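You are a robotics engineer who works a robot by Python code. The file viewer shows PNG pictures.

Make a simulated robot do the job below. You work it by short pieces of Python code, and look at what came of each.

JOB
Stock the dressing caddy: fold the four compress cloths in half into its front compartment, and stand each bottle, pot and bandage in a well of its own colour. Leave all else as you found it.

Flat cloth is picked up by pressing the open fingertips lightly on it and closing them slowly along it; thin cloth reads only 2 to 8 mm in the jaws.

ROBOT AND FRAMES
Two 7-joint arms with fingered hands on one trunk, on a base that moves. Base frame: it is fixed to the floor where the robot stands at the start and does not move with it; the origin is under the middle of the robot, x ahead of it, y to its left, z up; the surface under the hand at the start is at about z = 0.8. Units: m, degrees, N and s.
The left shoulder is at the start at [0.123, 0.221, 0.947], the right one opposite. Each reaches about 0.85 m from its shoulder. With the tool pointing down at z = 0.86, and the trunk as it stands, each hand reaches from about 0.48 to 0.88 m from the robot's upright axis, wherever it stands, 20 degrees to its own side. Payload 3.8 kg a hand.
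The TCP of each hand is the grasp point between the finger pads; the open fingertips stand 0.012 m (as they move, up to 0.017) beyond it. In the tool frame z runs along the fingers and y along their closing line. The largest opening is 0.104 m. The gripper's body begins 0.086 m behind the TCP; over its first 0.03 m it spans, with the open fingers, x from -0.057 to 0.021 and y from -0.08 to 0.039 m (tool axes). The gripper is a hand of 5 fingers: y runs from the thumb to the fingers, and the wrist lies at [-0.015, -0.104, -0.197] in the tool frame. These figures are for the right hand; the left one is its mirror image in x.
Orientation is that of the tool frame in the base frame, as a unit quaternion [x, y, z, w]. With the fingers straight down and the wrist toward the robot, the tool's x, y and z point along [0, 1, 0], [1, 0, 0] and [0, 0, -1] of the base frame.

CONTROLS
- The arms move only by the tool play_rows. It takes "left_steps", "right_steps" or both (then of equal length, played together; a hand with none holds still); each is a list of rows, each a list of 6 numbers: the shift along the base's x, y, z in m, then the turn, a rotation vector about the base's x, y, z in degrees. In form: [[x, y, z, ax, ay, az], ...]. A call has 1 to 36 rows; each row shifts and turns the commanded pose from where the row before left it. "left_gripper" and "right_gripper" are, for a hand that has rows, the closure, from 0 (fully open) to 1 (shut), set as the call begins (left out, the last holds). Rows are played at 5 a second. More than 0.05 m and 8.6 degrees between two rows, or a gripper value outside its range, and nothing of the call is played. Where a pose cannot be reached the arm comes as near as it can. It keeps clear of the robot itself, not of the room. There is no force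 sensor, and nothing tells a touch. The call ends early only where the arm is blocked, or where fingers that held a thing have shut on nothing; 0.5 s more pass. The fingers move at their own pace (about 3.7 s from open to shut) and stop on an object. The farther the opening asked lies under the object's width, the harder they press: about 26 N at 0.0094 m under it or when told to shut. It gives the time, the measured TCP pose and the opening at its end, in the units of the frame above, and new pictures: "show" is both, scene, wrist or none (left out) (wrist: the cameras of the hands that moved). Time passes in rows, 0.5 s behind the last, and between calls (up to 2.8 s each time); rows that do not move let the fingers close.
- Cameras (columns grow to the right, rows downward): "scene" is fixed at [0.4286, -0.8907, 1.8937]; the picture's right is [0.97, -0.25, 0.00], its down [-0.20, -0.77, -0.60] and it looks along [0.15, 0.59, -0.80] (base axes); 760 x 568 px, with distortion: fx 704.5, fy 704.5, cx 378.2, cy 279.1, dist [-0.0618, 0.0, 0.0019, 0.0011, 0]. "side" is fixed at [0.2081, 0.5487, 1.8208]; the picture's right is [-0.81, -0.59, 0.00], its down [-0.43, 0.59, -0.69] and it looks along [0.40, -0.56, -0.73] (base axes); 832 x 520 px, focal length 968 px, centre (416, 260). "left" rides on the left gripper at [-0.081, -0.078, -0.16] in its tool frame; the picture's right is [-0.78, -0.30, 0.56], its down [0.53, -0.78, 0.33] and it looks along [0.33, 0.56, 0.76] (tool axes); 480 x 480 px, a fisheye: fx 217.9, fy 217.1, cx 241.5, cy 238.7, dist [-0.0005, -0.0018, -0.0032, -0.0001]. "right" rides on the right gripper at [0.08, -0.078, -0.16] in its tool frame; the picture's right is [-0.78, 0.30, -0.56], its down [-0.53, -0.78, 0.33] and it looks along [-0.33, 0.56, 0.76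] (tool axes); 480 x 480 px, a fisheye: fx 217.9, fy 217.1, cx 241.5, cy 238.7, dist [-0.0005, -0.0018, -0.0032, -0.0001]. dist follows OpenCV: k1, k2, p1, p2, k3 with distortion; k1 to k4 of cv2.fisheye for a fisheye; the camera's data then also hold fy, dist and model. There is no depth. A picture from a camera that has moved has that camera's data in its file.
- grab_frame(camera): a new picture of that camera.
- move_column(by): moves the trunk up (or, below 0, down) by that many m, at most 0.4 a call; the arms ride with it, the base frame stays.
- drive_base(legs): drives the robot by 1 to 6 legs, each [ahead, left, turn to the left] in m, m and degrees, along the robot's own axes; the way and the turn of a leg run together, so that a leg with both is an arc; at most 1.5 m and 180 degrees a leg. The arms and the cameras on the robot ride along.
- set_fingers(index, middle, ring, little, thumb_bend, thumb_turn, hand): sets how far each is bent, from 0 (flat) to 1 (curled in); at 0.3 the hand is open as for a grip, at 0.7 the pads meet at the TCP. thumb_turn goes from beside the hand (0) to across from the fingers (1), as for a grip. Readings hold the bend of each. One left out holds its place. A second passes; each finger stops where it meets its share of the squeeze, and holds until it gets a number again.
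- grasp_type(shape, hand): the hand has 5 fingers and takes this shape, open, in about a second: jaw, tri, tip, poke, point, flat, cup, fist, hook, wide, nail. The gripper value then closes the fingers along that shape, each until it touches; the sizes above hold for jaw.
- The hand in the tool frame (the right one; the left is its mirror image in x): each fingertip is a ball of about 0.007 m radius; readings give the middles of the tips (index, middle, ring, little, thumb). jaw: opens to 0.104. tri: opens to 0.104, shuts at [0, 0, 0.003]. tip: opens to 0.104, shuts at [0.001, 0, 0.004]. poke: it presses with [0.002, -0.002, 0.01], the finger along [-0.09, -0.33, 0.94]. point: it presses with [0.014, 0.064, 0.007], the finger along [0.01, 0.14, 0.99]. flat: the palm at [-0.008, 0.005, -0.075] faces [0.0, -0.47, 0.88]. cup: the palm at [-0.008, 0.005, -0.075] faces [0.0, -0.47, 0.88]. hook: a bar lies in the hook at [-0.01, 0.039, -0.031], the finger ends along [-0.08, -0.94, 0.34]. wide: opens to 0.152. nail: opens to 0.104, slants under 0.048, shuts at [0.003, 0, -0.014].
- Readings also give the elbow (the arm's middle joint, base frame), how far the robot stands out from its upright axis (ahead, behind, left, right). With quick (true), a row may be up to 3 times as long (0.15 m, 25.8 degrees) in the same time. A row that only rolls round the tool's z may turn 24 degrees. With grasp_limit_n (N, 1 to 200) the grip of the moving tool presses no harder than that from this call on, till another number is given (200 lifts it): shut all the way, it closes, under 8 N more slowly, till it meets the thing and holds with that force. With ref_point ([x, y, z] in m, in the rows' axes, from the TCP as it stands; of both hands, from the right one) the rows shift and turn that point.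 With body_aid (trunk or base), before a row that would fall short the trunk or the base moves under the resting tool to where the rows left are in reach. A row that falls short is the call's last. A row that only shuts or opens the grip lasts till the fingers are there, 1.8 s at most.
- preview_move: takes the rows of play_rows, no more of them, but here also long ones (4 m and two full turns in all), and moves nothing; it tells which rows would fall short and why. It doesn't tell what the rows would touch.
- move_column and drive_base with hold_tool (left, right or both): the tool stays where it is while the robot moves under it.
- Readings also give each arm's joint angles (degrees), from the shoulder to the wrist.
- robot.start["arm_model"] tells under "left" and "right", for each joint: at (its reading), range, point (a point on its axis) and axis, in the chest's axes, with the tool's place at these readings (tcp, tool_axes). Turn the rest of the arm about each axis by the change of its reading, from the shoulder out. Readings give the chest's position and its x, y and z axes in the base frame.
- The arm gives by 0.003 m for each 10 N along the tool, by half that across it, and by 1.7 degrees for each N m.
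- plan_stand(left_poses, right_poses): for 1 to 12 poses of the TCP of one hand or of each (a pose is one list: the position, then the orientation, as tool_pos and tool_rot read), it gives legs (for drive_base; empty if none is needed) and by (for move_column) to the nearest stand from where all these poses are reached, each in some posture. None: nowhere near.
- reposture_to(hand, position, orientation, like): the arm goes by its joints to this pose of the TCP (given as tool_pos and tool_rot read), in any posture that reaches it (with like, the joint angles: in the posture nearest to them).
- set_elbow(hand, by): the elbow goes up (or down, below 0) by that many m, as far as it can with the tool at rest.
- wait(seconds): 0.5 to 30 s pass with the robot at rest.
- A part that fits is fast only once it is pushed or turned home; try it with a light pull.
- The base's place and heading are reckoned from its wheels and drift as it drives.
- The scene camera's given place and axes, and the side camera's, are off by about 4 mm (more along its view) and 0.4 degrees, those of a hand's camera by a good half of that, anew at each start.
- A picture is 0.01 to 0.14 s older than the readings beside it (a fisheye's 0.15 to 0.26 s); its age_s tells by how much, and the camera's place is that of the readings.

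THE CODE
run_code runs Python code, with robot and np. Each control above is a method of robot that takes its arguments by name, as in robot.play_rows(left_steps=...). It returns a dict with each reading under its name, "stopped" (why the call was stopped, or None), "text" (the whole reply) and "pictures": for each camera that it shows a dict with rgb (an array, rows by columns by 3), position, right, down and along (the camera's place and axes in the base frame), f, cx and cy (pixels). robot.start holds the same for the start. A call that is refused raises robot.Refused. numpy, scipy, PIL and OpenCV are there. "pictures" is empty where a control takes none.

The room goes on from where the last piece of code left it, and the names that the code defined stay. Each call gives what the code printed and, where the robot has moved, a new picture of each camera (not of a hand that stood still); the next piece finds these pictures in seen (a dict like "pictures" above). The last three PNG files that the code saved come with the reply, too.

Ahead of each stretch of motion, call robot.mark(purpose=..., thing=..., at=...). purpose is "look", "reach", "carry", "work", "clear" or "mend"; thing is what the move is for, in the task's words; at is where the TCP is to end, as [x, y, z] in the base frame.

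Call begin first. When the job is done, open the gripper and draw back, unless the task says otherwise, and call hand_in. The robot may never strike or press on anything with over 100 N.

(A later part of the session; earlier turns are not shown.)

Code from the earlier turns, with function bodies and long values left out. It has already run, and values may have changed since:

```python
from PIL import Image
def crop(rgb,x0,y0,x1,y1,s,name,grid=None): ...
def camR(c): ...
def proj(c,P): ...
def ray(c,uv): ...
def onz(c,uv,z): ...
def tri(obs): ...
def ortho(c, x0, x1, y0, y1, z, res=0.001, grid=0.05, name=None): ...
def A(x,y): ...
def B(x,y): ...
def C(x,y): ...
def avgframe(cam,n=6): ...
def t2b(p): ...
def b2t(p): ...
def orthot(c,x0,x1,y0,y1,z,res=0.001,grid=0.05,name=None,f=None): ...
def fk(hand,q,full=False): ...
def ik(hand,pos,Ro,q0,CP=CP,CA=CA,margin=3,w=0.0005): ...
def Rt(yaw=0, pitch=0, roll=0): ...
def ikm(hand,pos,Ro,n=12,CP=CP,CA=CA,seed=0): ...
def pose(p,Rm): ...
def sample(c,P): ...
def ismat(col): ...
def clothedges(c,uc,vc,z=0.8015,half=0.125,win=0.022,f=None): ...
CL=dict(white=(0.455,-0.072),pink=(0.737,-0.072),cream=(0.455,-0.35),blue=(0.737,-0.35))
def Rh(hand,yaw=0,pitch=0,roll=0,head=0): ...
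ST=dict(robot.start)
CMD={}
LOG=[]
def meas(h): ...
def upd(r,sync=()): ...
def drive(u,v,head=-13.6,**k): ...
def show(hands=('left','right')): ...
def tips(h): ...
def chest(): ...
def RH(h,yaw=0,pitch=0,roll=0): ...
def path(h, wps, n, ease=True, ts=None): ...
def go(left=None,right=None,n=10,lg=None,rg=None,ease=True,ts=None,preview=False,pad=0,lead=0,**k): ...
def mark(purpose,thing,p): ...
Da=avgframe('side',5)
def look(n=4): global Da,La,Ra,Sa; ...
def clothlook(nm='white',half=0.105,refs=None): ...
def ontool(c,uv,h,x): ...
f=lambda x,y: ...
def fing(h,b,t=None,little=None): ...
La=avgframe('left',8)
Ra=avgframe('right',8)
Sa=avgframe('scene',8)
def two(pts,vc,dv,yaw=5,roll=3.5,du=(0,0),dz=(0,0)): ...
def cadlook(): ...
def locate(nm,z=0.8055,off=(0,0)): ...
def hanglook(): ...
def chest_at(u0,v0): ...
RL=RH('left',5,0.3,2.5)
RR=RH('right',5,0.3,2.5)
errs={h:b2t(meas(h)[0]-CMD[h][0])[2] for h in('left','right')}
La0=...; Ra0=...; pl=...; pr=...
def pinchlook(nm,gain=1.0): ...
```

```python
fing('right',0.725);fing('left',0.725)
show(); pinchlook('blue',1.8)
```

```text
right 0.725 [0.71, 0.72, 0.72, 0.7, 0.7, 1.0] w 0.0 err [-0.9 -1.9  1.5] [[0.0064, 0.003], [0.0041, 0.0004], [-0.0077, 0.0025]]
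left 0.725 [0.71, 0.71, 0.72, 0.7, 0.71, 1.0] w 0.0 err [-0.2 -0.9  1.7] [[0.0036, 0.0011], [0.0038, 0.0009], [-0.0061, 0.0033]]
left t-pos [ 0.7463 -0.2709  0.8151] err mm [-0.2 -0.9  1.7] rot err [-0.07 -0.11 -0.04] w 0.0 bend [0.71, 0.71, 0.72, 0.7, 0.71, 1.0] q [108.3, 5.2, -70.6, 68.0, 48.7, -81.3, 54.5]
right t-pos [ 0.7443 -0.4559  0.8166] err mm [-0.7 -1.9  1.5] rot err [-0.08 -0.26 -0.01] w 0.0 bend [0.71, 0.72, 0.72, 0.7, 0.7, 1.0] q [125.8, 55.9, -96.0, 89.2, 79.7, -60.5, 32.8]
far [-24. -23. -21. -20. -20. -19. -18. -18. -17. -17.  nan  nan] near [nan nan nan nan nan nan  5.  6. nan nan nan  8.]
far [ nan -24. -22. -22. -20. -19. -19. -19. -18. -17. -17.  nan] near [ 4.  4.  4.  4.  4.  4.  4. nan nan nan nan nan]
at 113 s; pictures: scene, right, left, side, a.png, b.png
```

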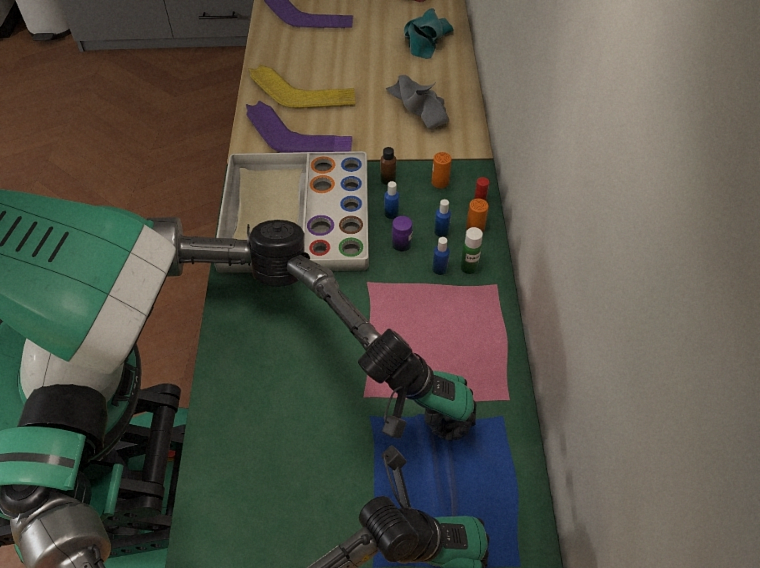

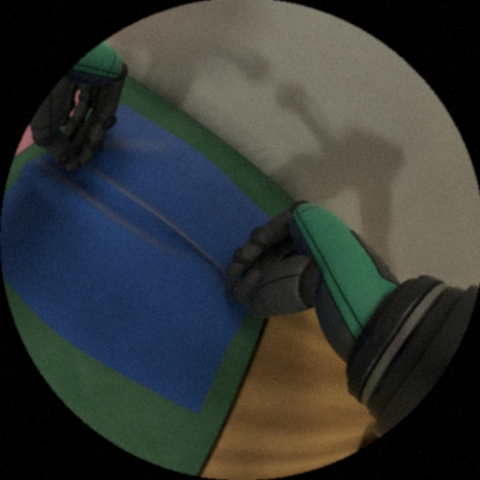

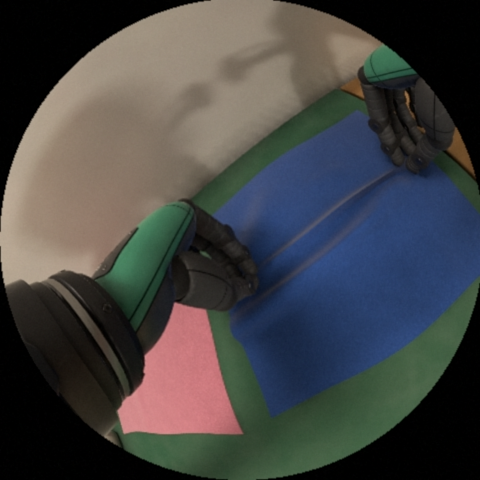

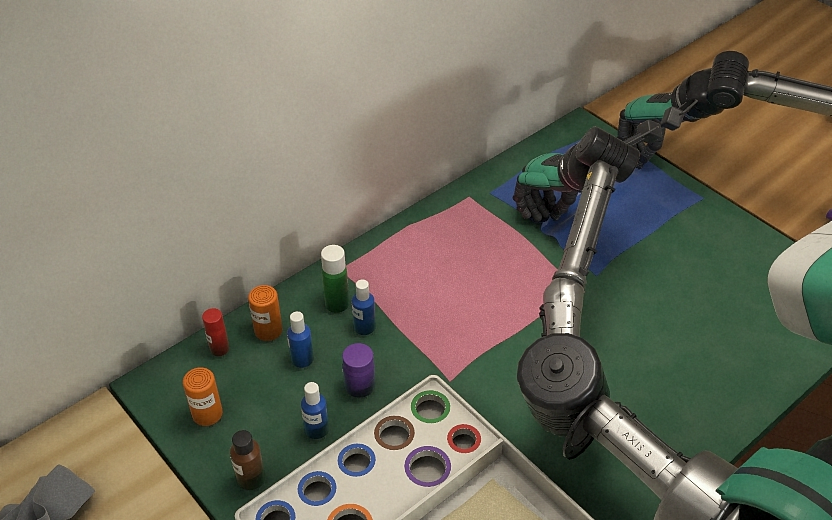

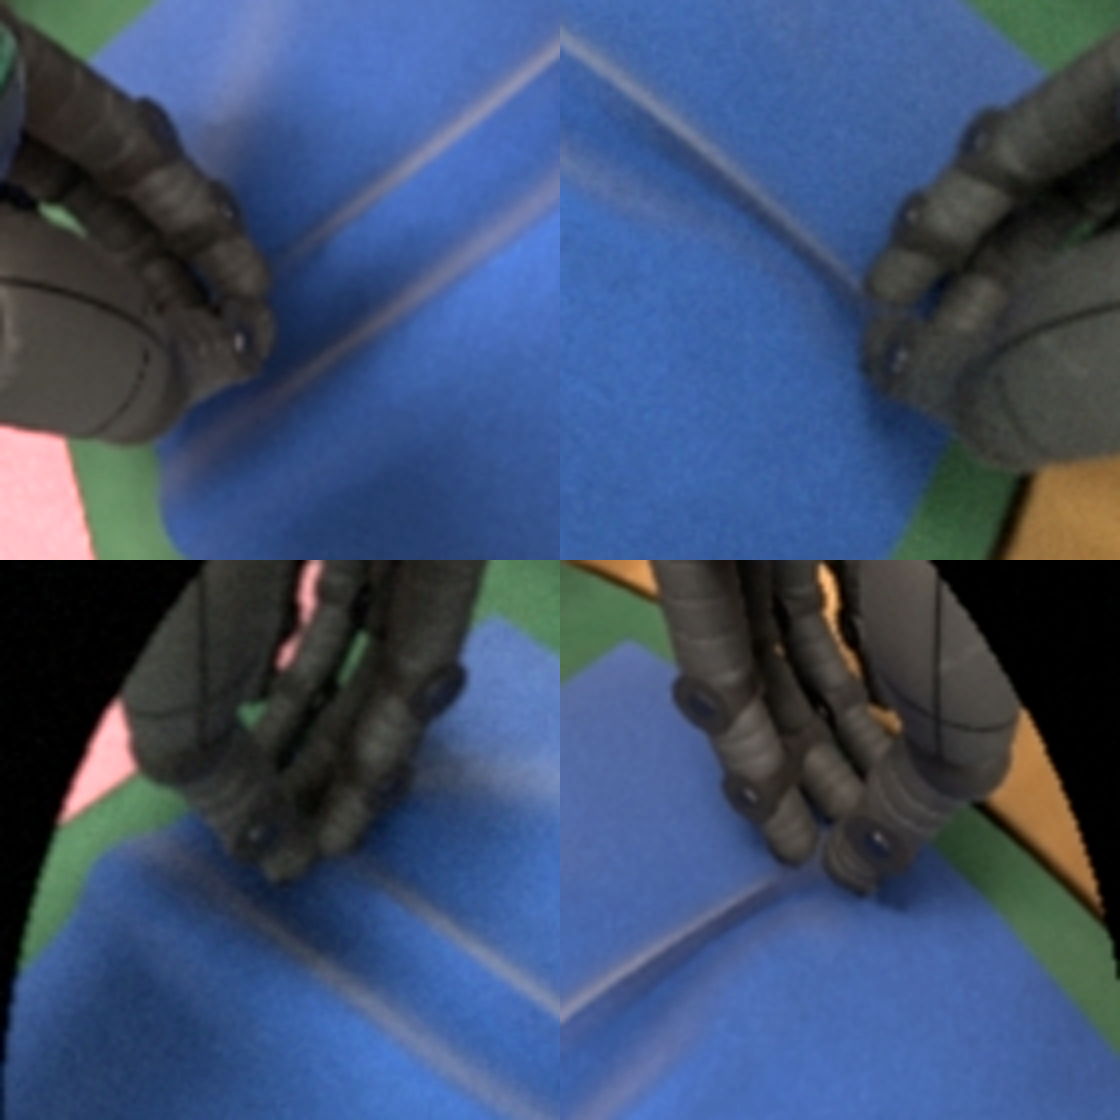

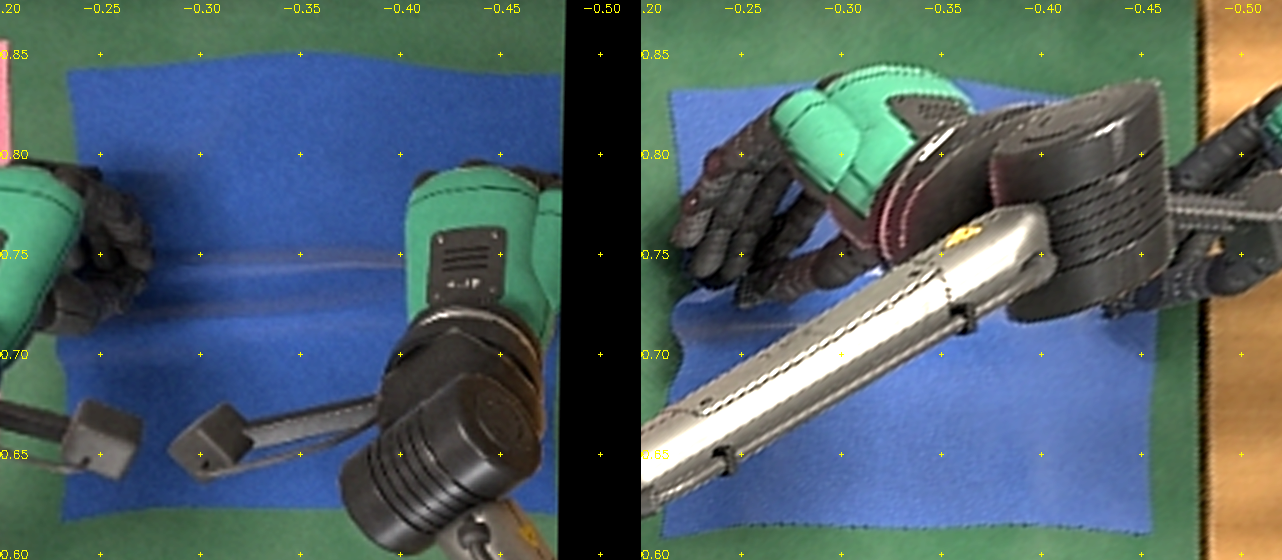

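```python
r=go(left=[([0.7465,-0.270,0.842],RL)],right=[([0.745,-0.454,0.844],RR)],n=6); show(); pinchlook('blue',1.8)
```

```text
left t-pos [ 0.7463 -0.2704  0.8418] err mm [-0.2 -0.4 -0.2] rot err [ 0.01 -0.03 -0.04] w 0.0 bend [0.71, 0.72, 0.72, 0.7, 0.7, 1.0] q [111.3, 4.6, -70.1, 66.6, 51.0, -82.9, 53.4]
right t-pos [ 0.7447 -0.4547  0.8446] err mm [-0.3 -0.7  0.6] rot err [-0.08 -0.26 -0.01] w 0.0 bend [0.71, 0.72, 0.72, 0.7, 0.7, 1.0] q [127.6, 55.1, -94.1, 87.9, 81.3, -63.7, 31.4]
far [-31. -29. -26. -25. -24. -22. -22. -21. -20. -20.  nan  nan] near [nan nan nan nan nan nan  5.  6.  6. nan  7.  8.]
far [ nan -31. -29. -27. -26. -24. -24. -24. -22. -21. -22.  nan] near [ 6.  5.  5.  5.  4.  4.  4. nan nan nan nan nan]
at 115 s; pictures: scene, right, left, side, a.png, b.png
```

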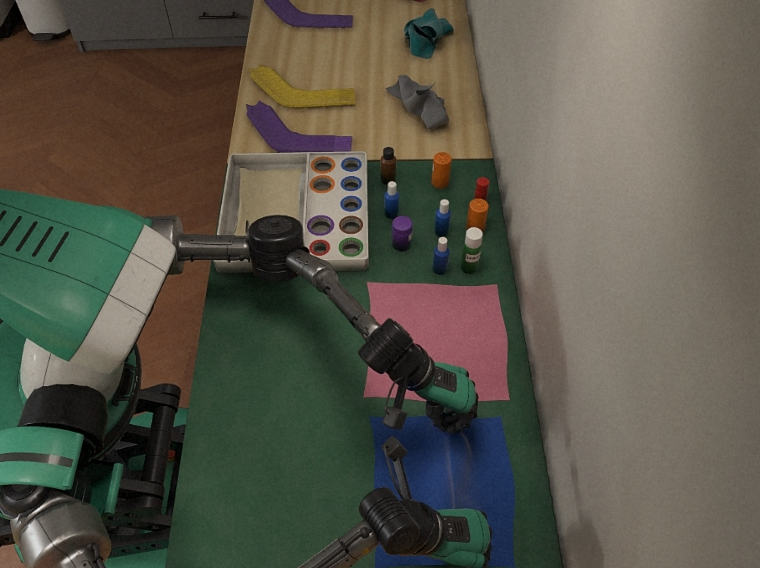

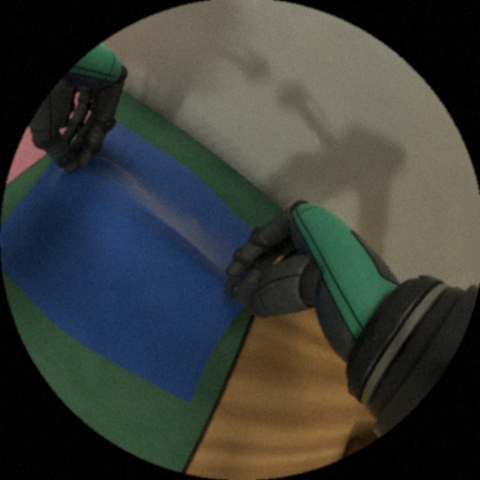

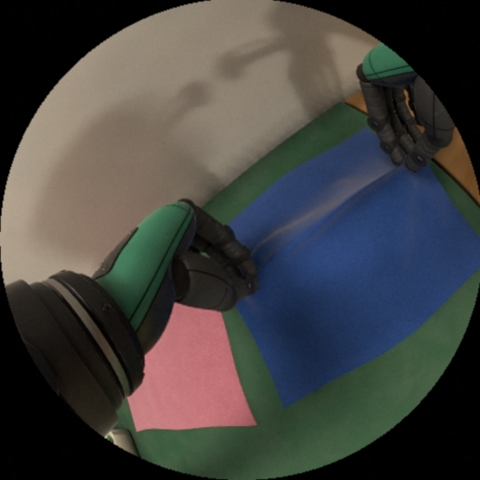

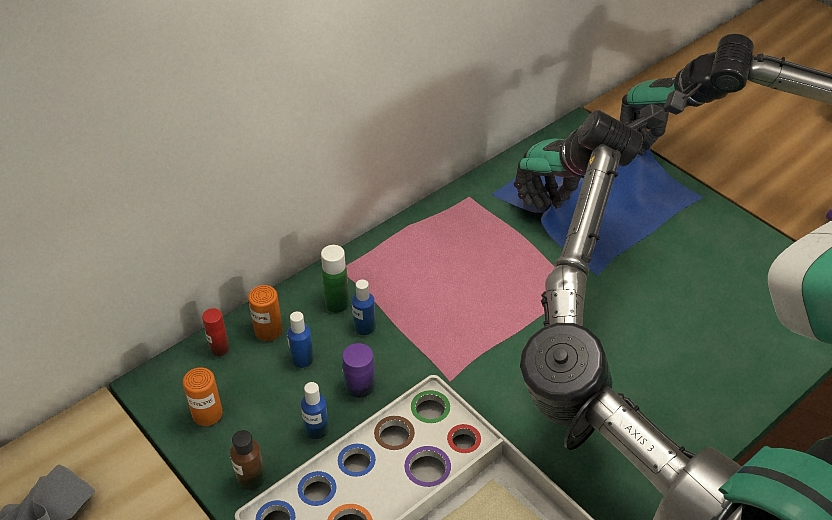

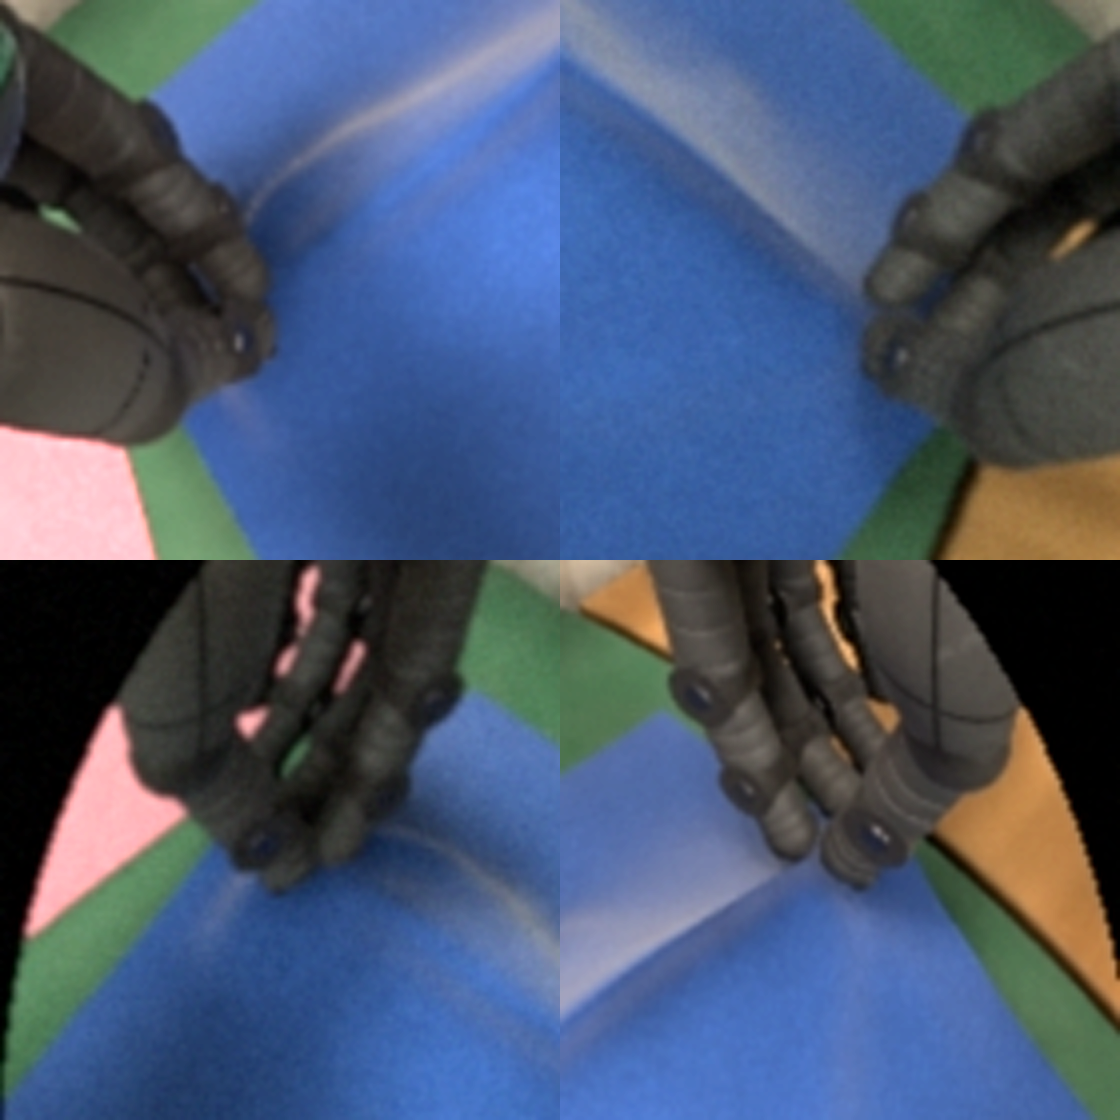

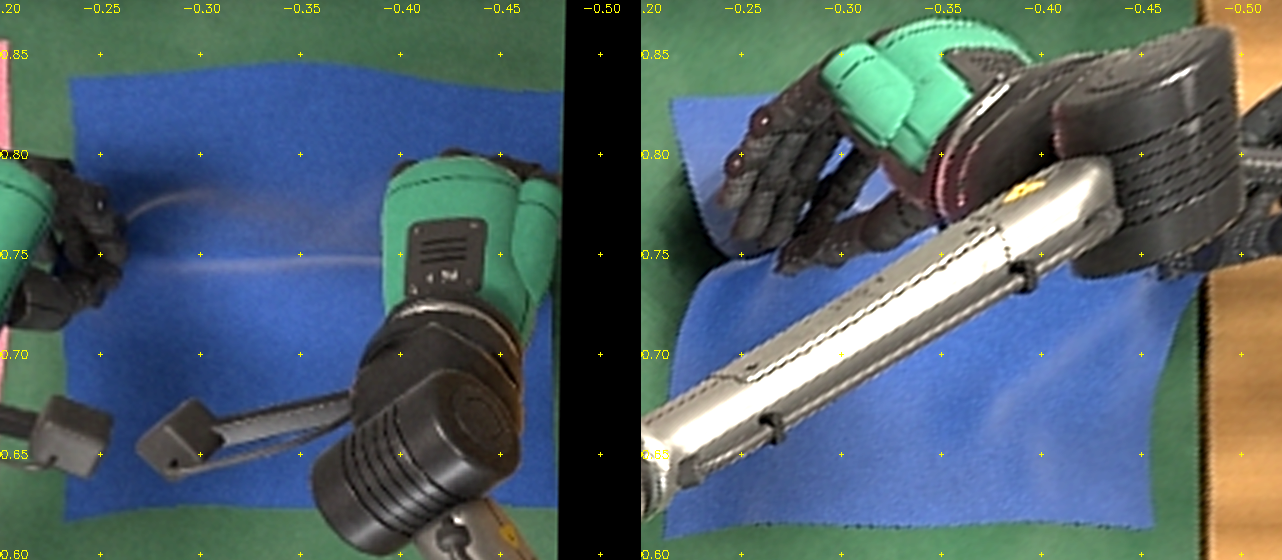

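```python
r=go(left=[([0.7455,-0.270,0.885],RL)],right=[([0.745,-0.454,0.886],RR)],n=7); show(); pinchlook('blue',1.8)
```

```text
left t-pos [ 0.7454 -0.2712  0.8841] err mm [-0.1 -1.2 -0.9] rot err [ 0.01 -0.03 -0.04] w 0.0 bend [0.71, 0.72, 0.72, 0.7, 0.7, 1.0] q [115.0, 2.8, -67.5, 63.4, 52.7, -85.8, 51.0]
right t-pos [ 0.7452 -0.4552  0.8865] err mm [ 0.2 -1.2  0.5] rot err [-0.08 -0.26 -0.01] w 0.0 bend [0.71, 0.72, 0.72, 0.7, 0.7, 1.0] q [131.2, 53.3, -92.8, 84.8, 84.2, -68.0, 29.3]
far [ nan  nan  nan -56. -55. -53. -53. -51. -50.  nan  nan  nan] near [nan nan nan nan nan nan 28. 27. nan nan 23. nan]
far [ nan  nan  nan  nan -57. -55. -55. -54. -52.  nan  nan  nan] near [34. 33. 31. 30. 29. 28. 27. nan nan nan nan nan]
at 117 s; pictures: scene, right, left, side, a.png, b.png
```

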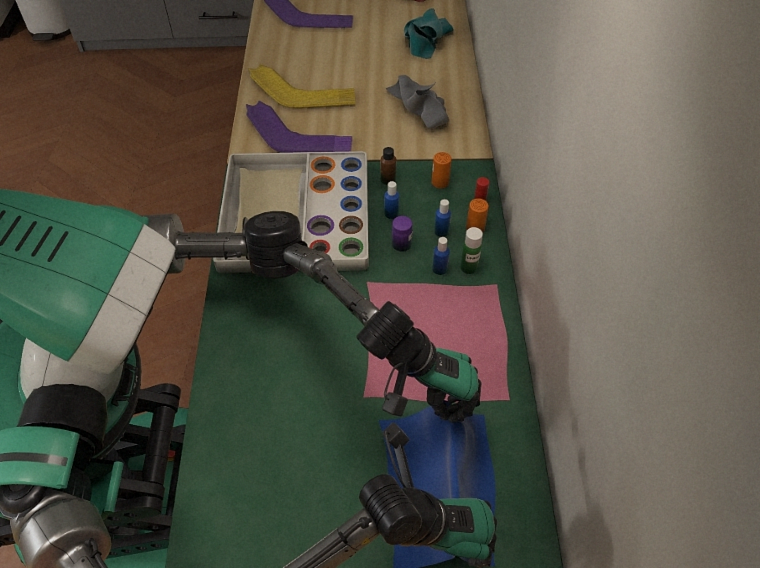

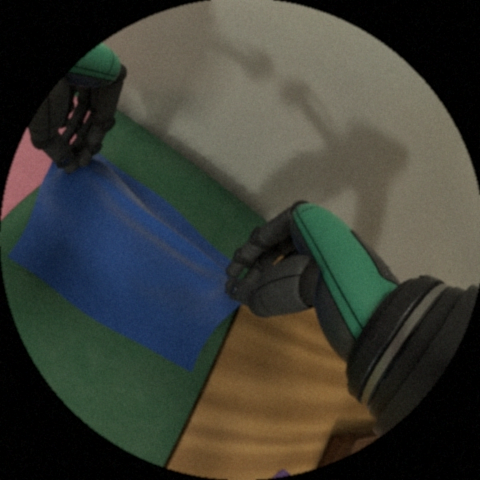

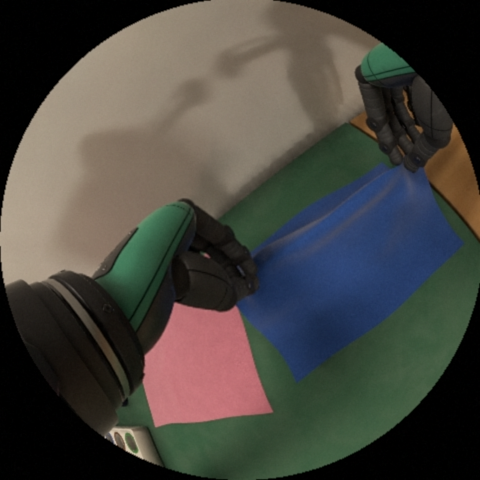

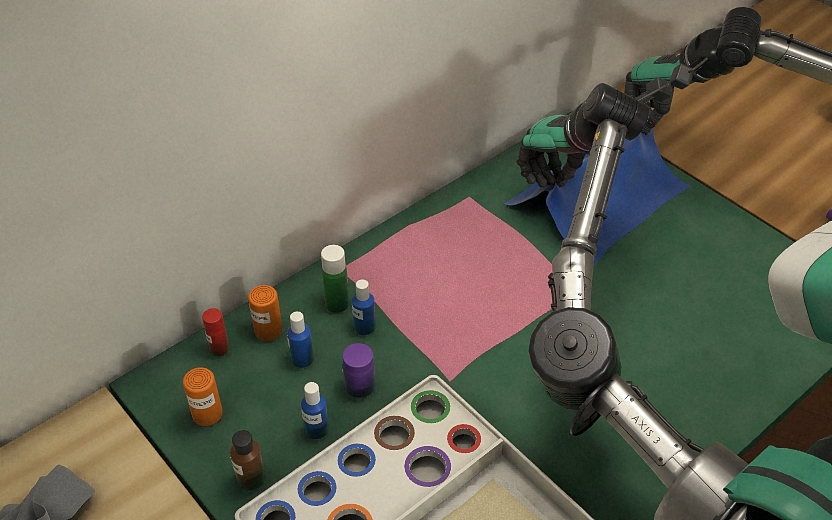

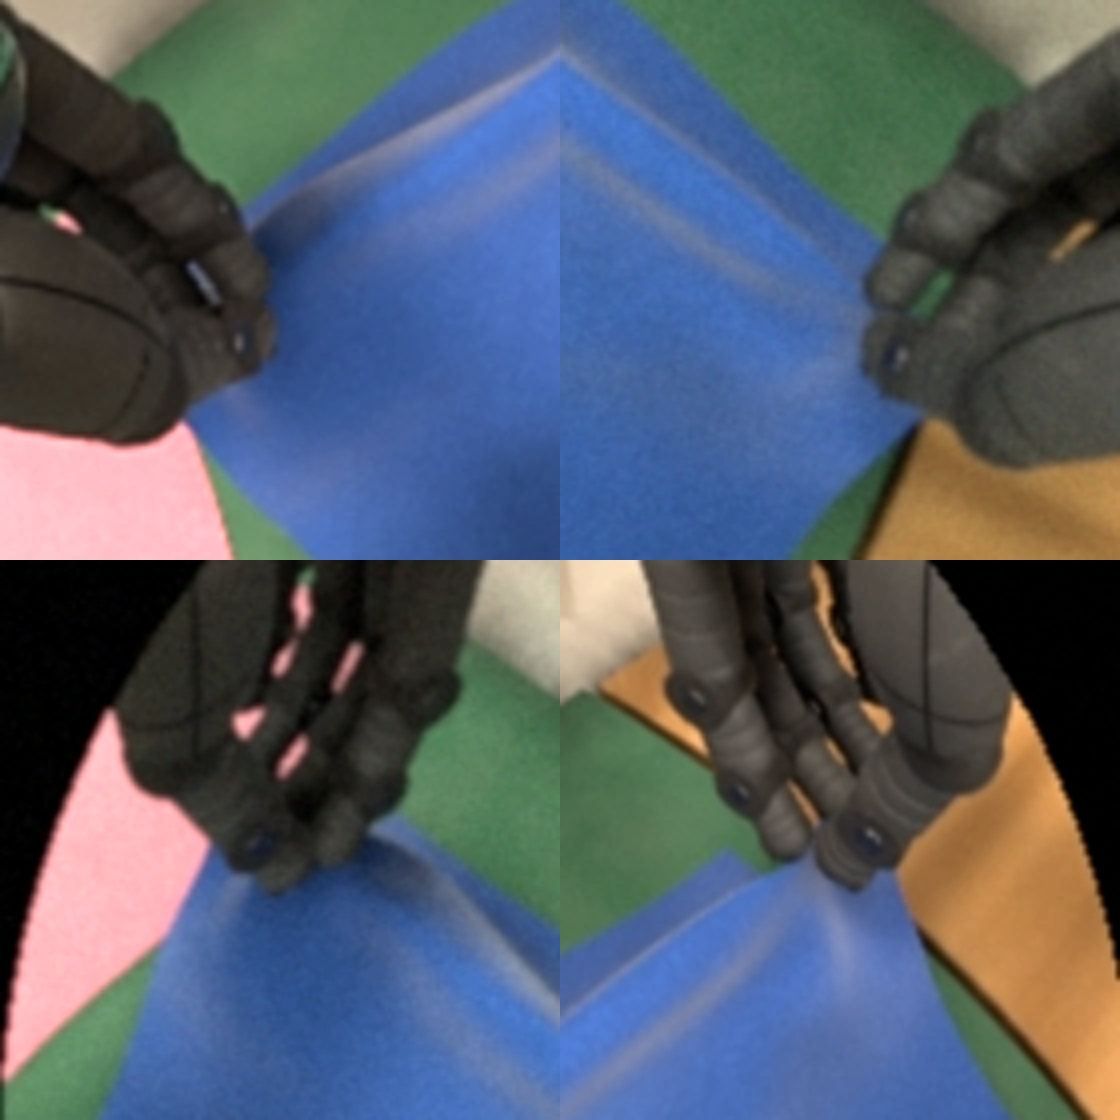

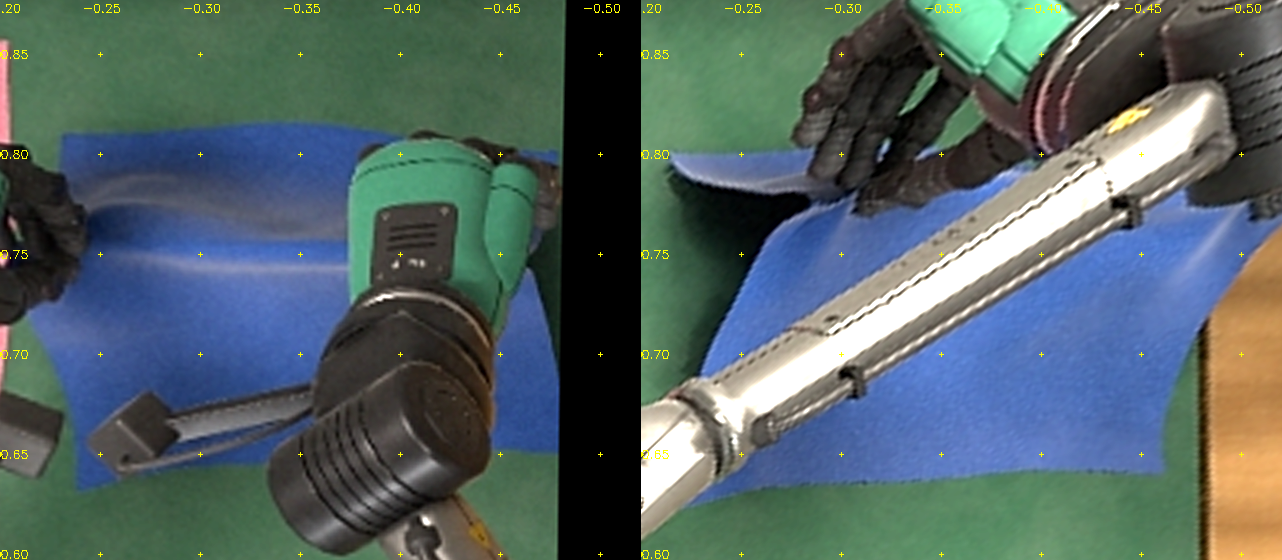

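```python
mark('carry','blue compress cloth',[0.472,0.328,0.985])
r=go(left=[([0.742,-0.270,0.96],None),([0.735,-0.262,0.988],RH('left',5,3,2.5))],right=[([0.742,-0.454,0.96],None),([0.735,-0.446,0.988],RH('right',5,3,2.5))],n=10); show()
r=drive(-0.222,0.07); print(ST['robot x, y, heading'],b2t(np.r_[ST['robot x, y, heading'][:2],0])); show()
```

```text
left t-pos [ 0.735  -0.2637  0.9876] err mm [ 0.  -1.7 -0.4] rot err [ 0.17  0.3  -0.08] w 0.0 bend [0.71, 0.72, 0.72, 0.7, 0.7, 1.0] q [126.0, 0.6, -63.8, 57.7, 56.7, -91.0, 46.8]
right t-pos [ 0.7347 -0.4475  0.9884] err mm [-0.3 -1.5  0.4] rot err [-0.11  0.16  0.1 ] w 0.0 bend [0.71, 0.72, 0.72, 0.7, 0.7, 1.0] q [139.9, 49.3, -89.0, 79.2, 87.8, -76.8, 27.0]
[-0.1997, 0.1256, -14.0] [-0.22363446  0.07512042  0.        ]
left t-pos [0.464  0.01   0.9883] err mm [0. 0. 0.] rot err [0. 0. 0.] w 0.0 bend [0.71, 0.72, 0.72, 0.7, 0.7, 1.0] q [125.9, 0.8, -63.7, 57.9, 56.7, -91.0, 46.9]
right t-pos [ 0.464  -0.1745  0.9893] err mm [0. 0. 0.] rot err [0. 0. 0.] w 0.0 bend [0.71, 0.72, 0.72, 0.7, 0.7, 1.0] q [139.8, 49.5, -88.9, 79.6, 87.7, -76.6, 27.2]
at 122 s; pictures: scene, right, left, side
```

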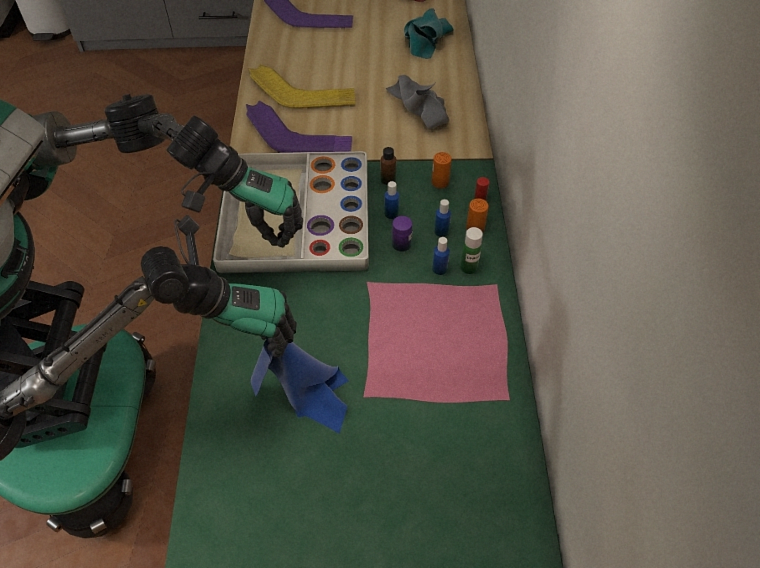

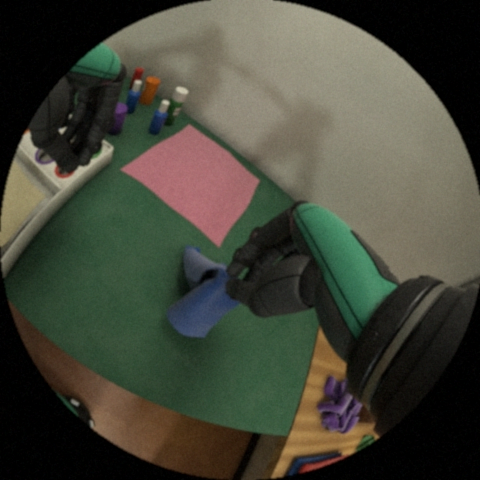

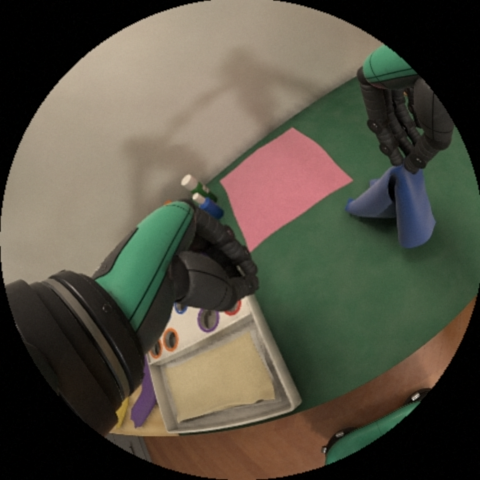

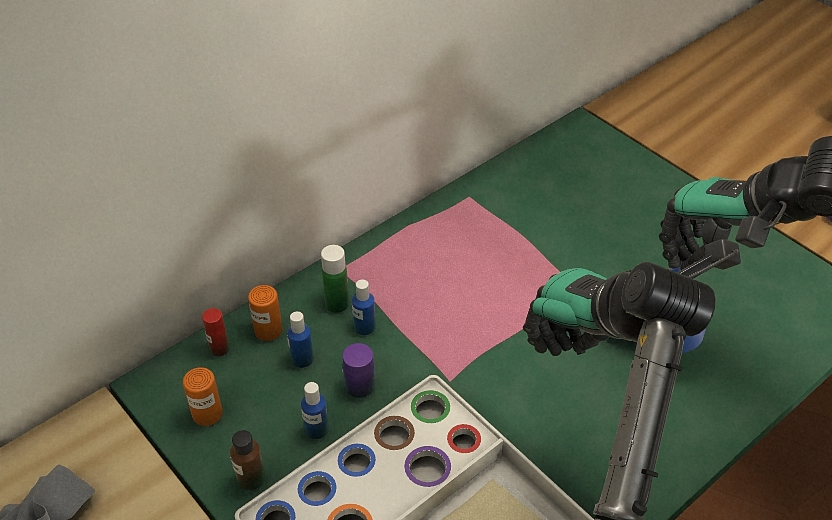

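```python
look(8)
def g(im,gain): return np.clip(255*(im/255.)**gain,0,255).astype(np.uint8)
Image.fromarray(g(crop(Sa['rgb'],230,320,370,450,7,'a.png',10),0.7)).save('a.png')
Image.fromarray(g(crop(La['rgb'],330,140,460,270,7,'b.png',10),0.7)).save('b.png')
Image.fromarray(g(crop(Ra['rgb'],150,230,270,350,7,'c.png',10),0.7)).save('c.png')
```

```text
at 124 s; pictures: a.png, b.png, c.png
```

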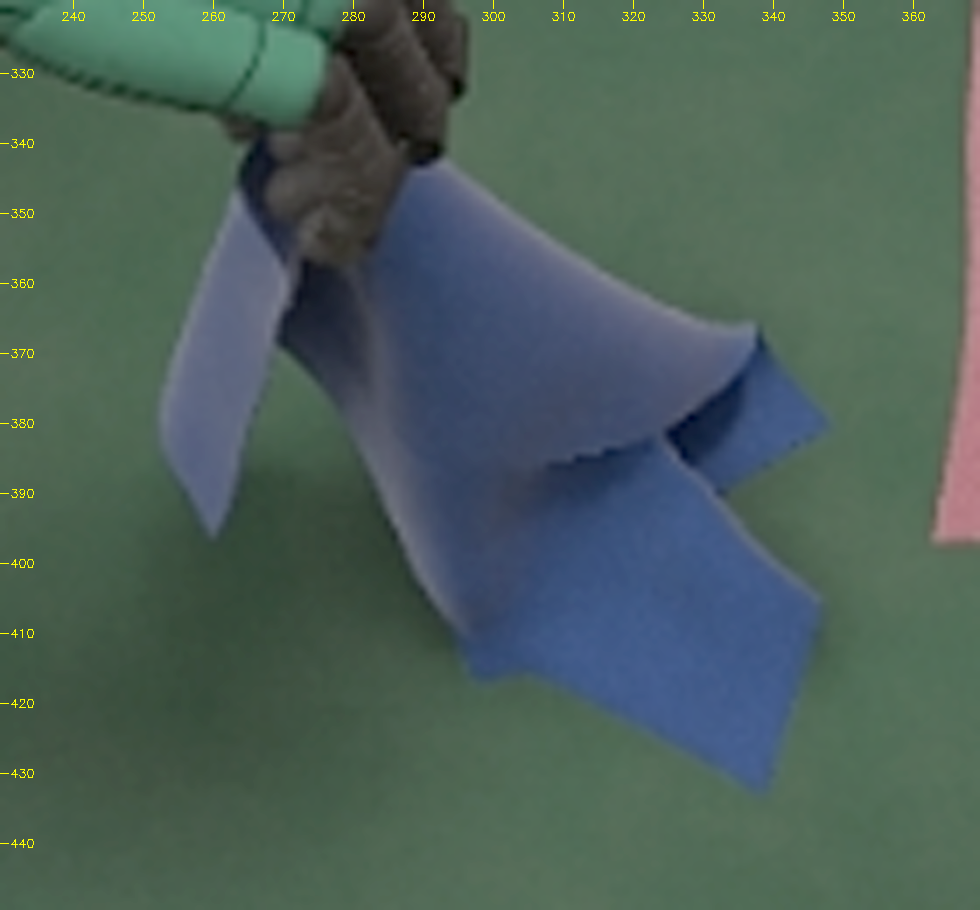

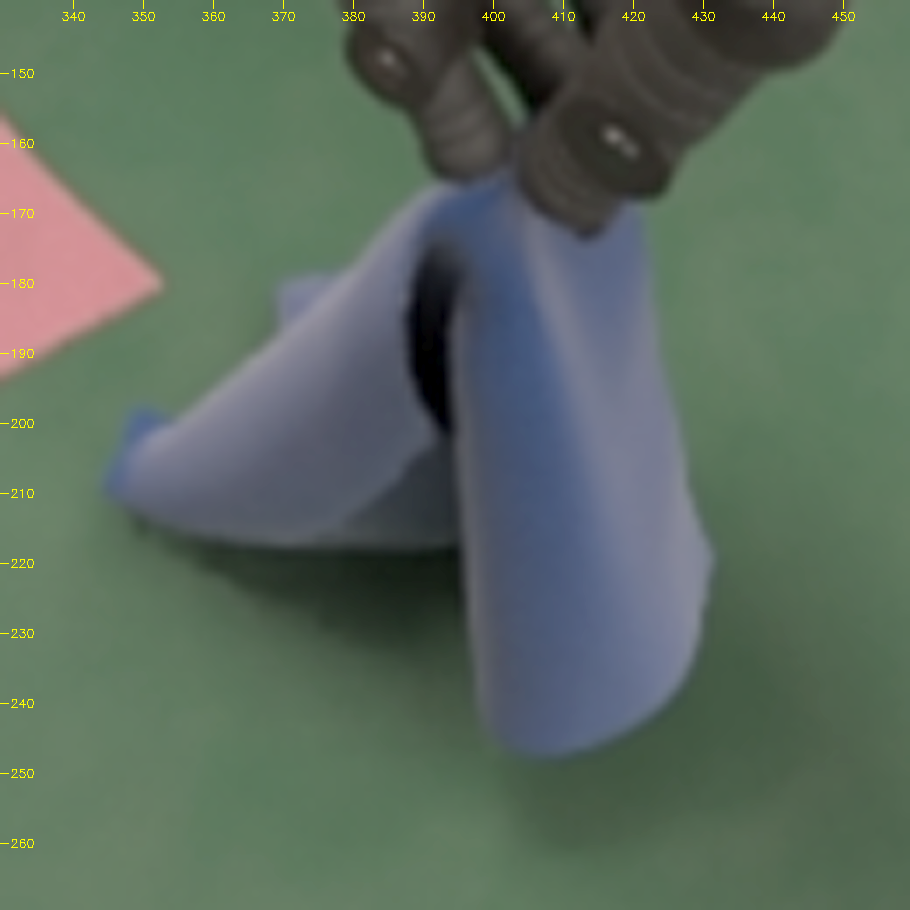

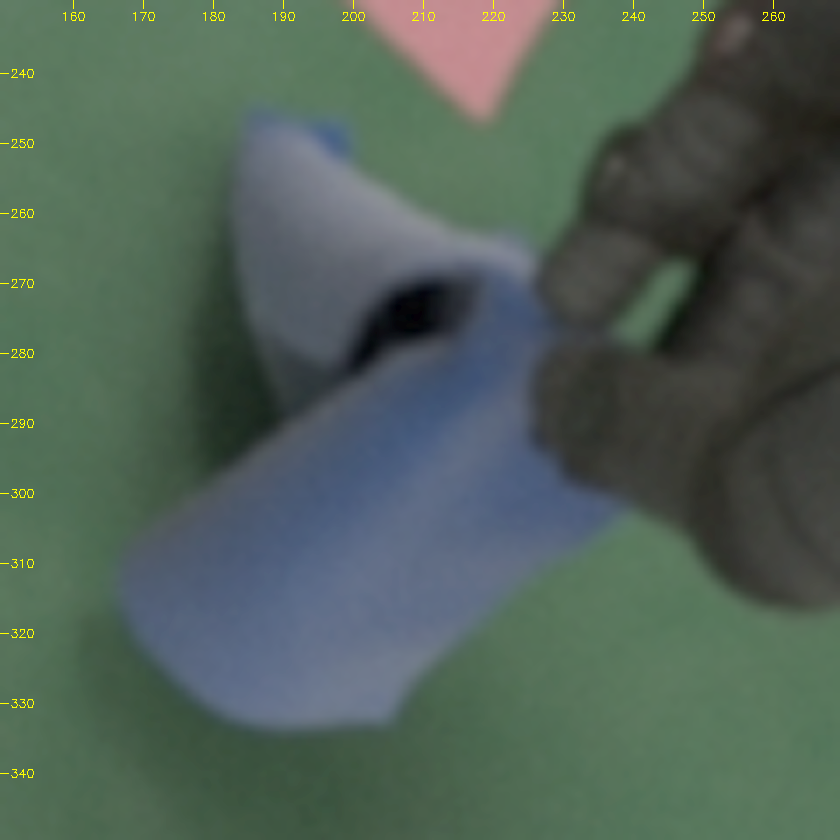

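```python
mark('mend','blue compress cloth',[0.455,-0.02,1.08])
wl=[([0.45,0.10,1.0],RH('left',8,3,2.5)),([0.44,0.21,1.0],RH('left',15,3,2.5))]
wr=[([0.46,-0.15,1.06],RH('right',5,8,2.5)),([0.455,-0.02,1.085],RH('right',5,10,2.5))]
r=go(left=wl,right=wr,n=14,lg=0.5); show()
def gam(im,gain=0.7): return np.clip(255*(im/255.)**gain,0,255).astype(np.uint8)
def around(c,p,half,s):
    x,y=proj(c,t2b(p))[0]; H,W=c['rgb'].shape[:2]; x0=int(np.clip(x-half,0,W-2*half)); y0=int(np.clip(y-half,0,H-2*half))
    return gam(crop(c['rgb'],x0,y0,x0+2*half,y0+2*half,s,'/tmp/t.png',20))
look(6); pc=[0.455,-0.02,0.95]
Image.fromarray(np.vstack([np.hstack([around(Sa,pc,80,4),around(Da,pc,160,2)]),np.hstack([around(La,pc,160,2),around(Ra,pc,80,4)])])).save('a.png')
```

```text
left t-pos [0.4405 0.209  0.9994] err mm [ 0.5 -1.  -0.6] rot err [-0.08 -0.14  0.06] w 0.0508 bend [0.5, 0.5, 0.5, 0.5, 0.52, 1.0] q [116.8, 33.3, -52.0, 83.6, 67.9, -94.0, 28.4]
right t-pos [ 0.4559 -0.0207  1.0851] err mm [ 0.9 -0.7  0.1] rot err [-0.03  0.01 -0.09] w 0.0 bend [0.71, 0.72, 0.72, 0.7, 0.7, 1.0] q [147.7, 28.9, -86.5, 72.6, 84.2, -80.5, 41.5]
at 129 s; pictures: scene, right, left, side, t.png, a.png
```

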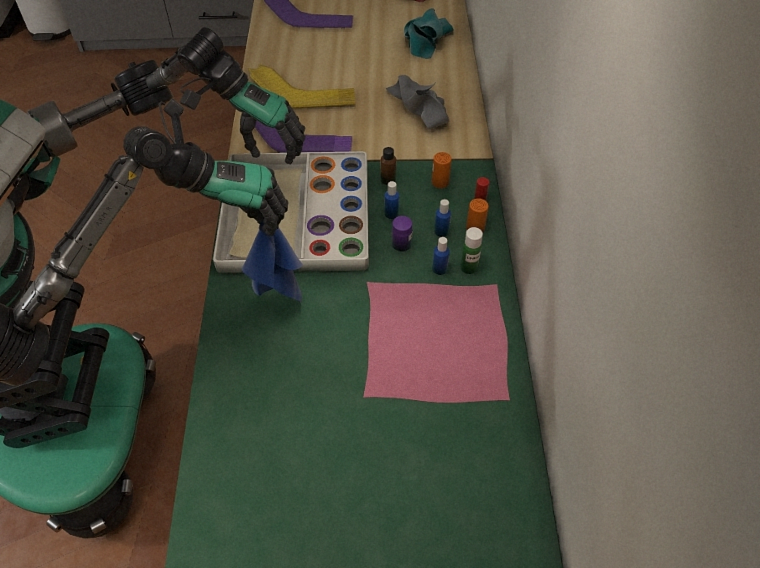

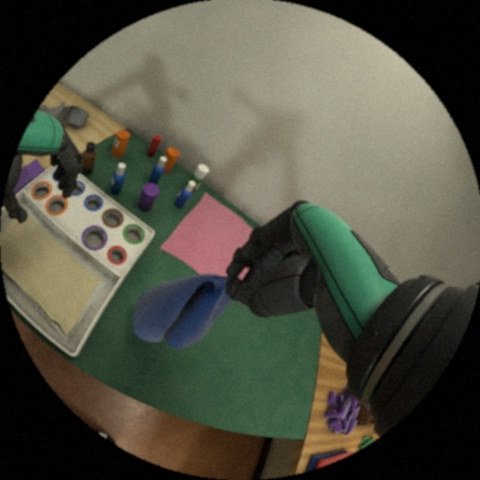

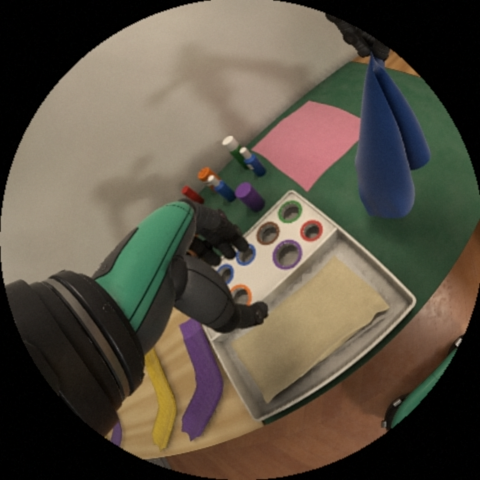

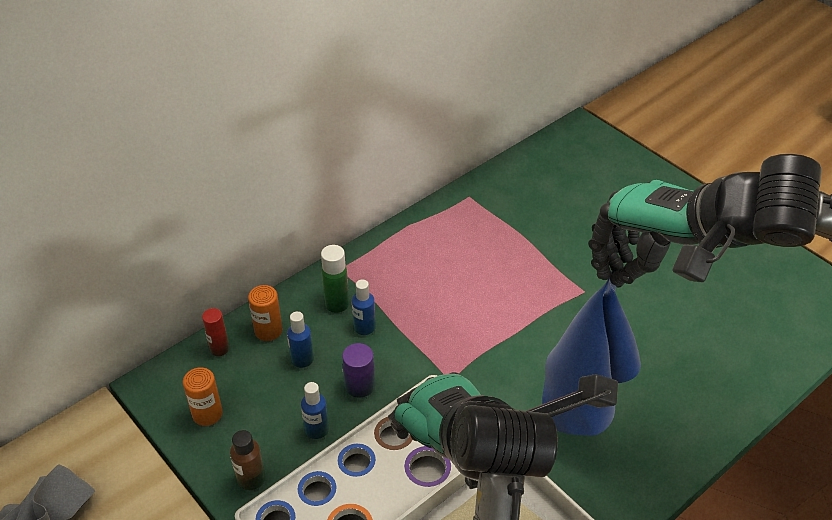

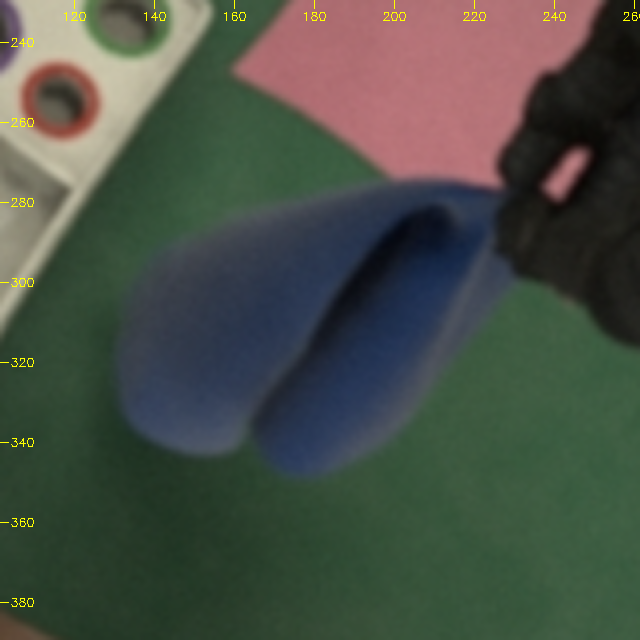

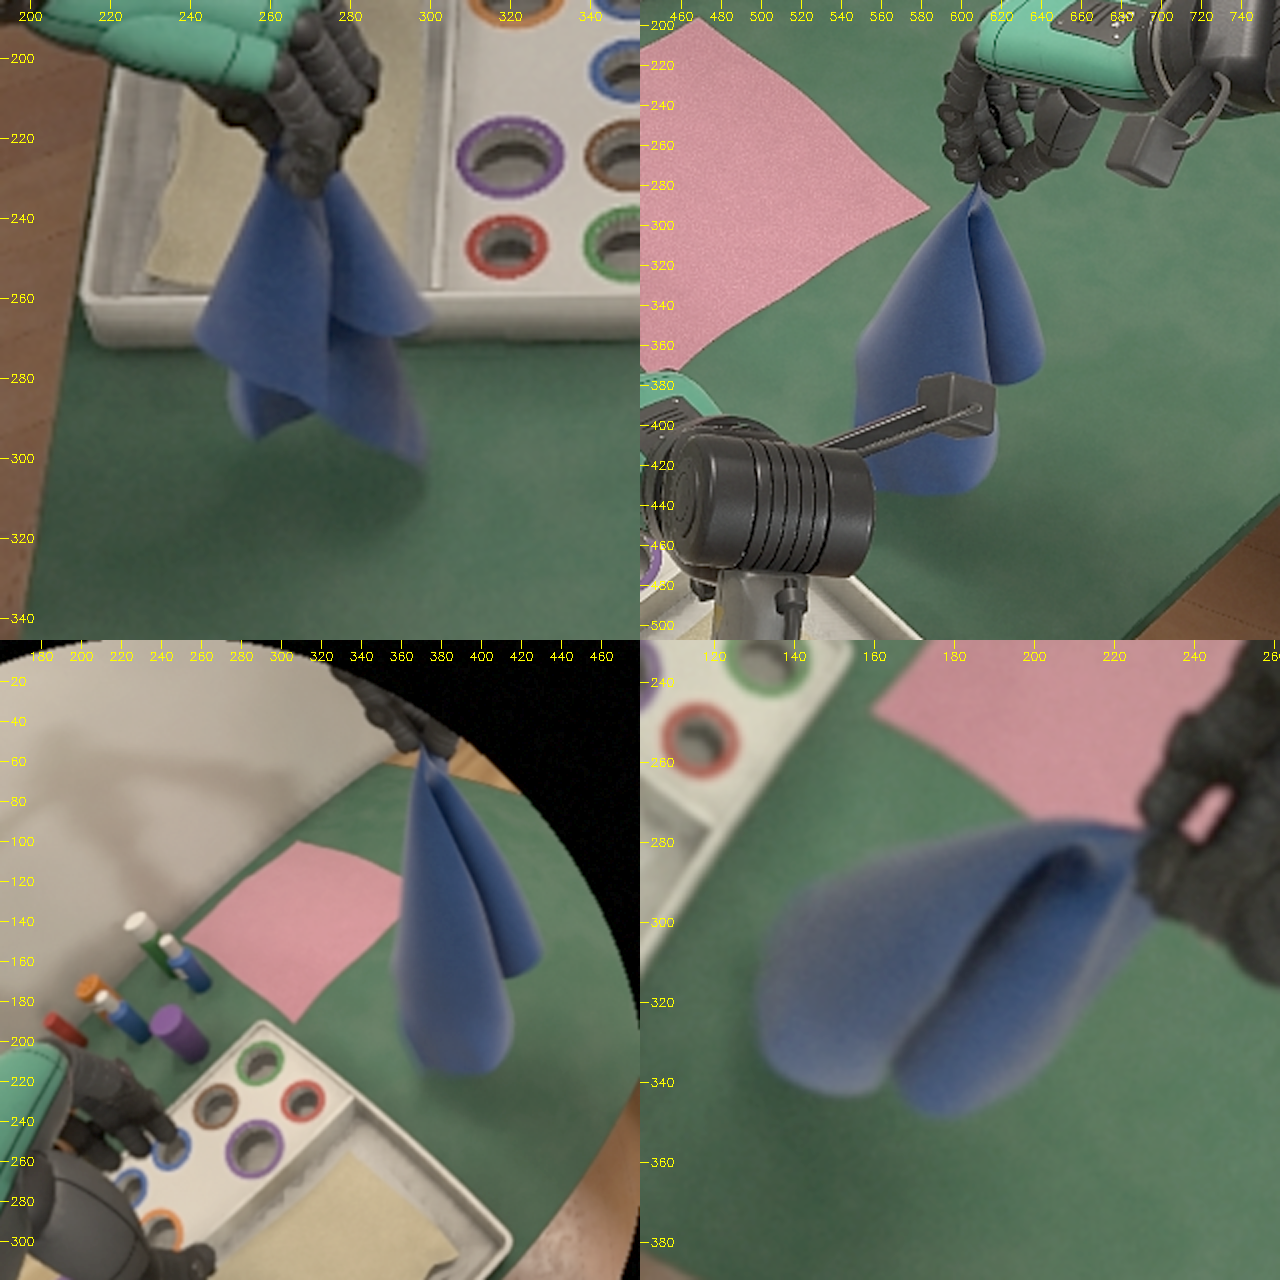

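```python
mark('mend','blue compress cloth',[0.455,-0.225,0.885])
wr=[([0.455,-0.045,1.05],RH('right',5,8,2.5)),([0.455,-0.10,0.995],RH('right',5,6,3)),([0.455,-0.17,0.935],RH('right',5,3,5)),([0.455,-0.225,0.885],RH('right',5,1,6))]
wl=[([0.44,0.19,0.995],None),([0.44,0.14,0.975],None),([0.44,0.08,0.95],None),([0.445,0.02,0.93],RH('left',8,1,2.5))]
r=go(left=wl,right=wr,n=16,ts=[0.17,0.45,0.76,1]); show()
look(6); pc=[0.455,-0.11,0.82]
Image.fromarray(np.vstack([np.hstack([around(Sa,pc,80,4),around(Da,pc,160,2)]),np.hstack([around(La,pc,107,3)[:640,:640],around(Ra,pc,107,3)[:640,:640]])])).save('a.png')
Image.fromarray(gam(np.hstack([orthot(c,0.30,0.62,-0.28,0.06,0.806,res=0.0005) for c in(La,Ra)]))).save('b.png')
Image.fromarray(gam(np.hstack([orthot(c,0.30,0.62,-0.28,0.06,0.803,res=0.0005) for c in(Sa,Da)]))).save('c.png')
```

```text
left t-pos [0.4456 0.019  0.9294] err mm [ 0.6 -1.  -0.6] rot err [0.21 0.04 0.02] w 0.0508 bend [0.5, 0.5, 0.5, 0.5, 0.52, 1.0] q [117.4, 7.7, -64.2, 72.4, 55.8, -91.2, 50.0]
right t-pos [ 0.4562 -0.2257  0.8842] err mm [ 1.2 -0.7 -0.8] rot err [ 0.05 -0.25 -0.08] w 0.0 bend [0.71, 0.72, 0.72, 0.7, 0.7, 1.0] q [130.2, 61.7, -91.2, 87.8, 87.9, -66.4, 24.8]
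at 133 s; pictures: scene, right, left, side, a.png, b.png, c.png
```

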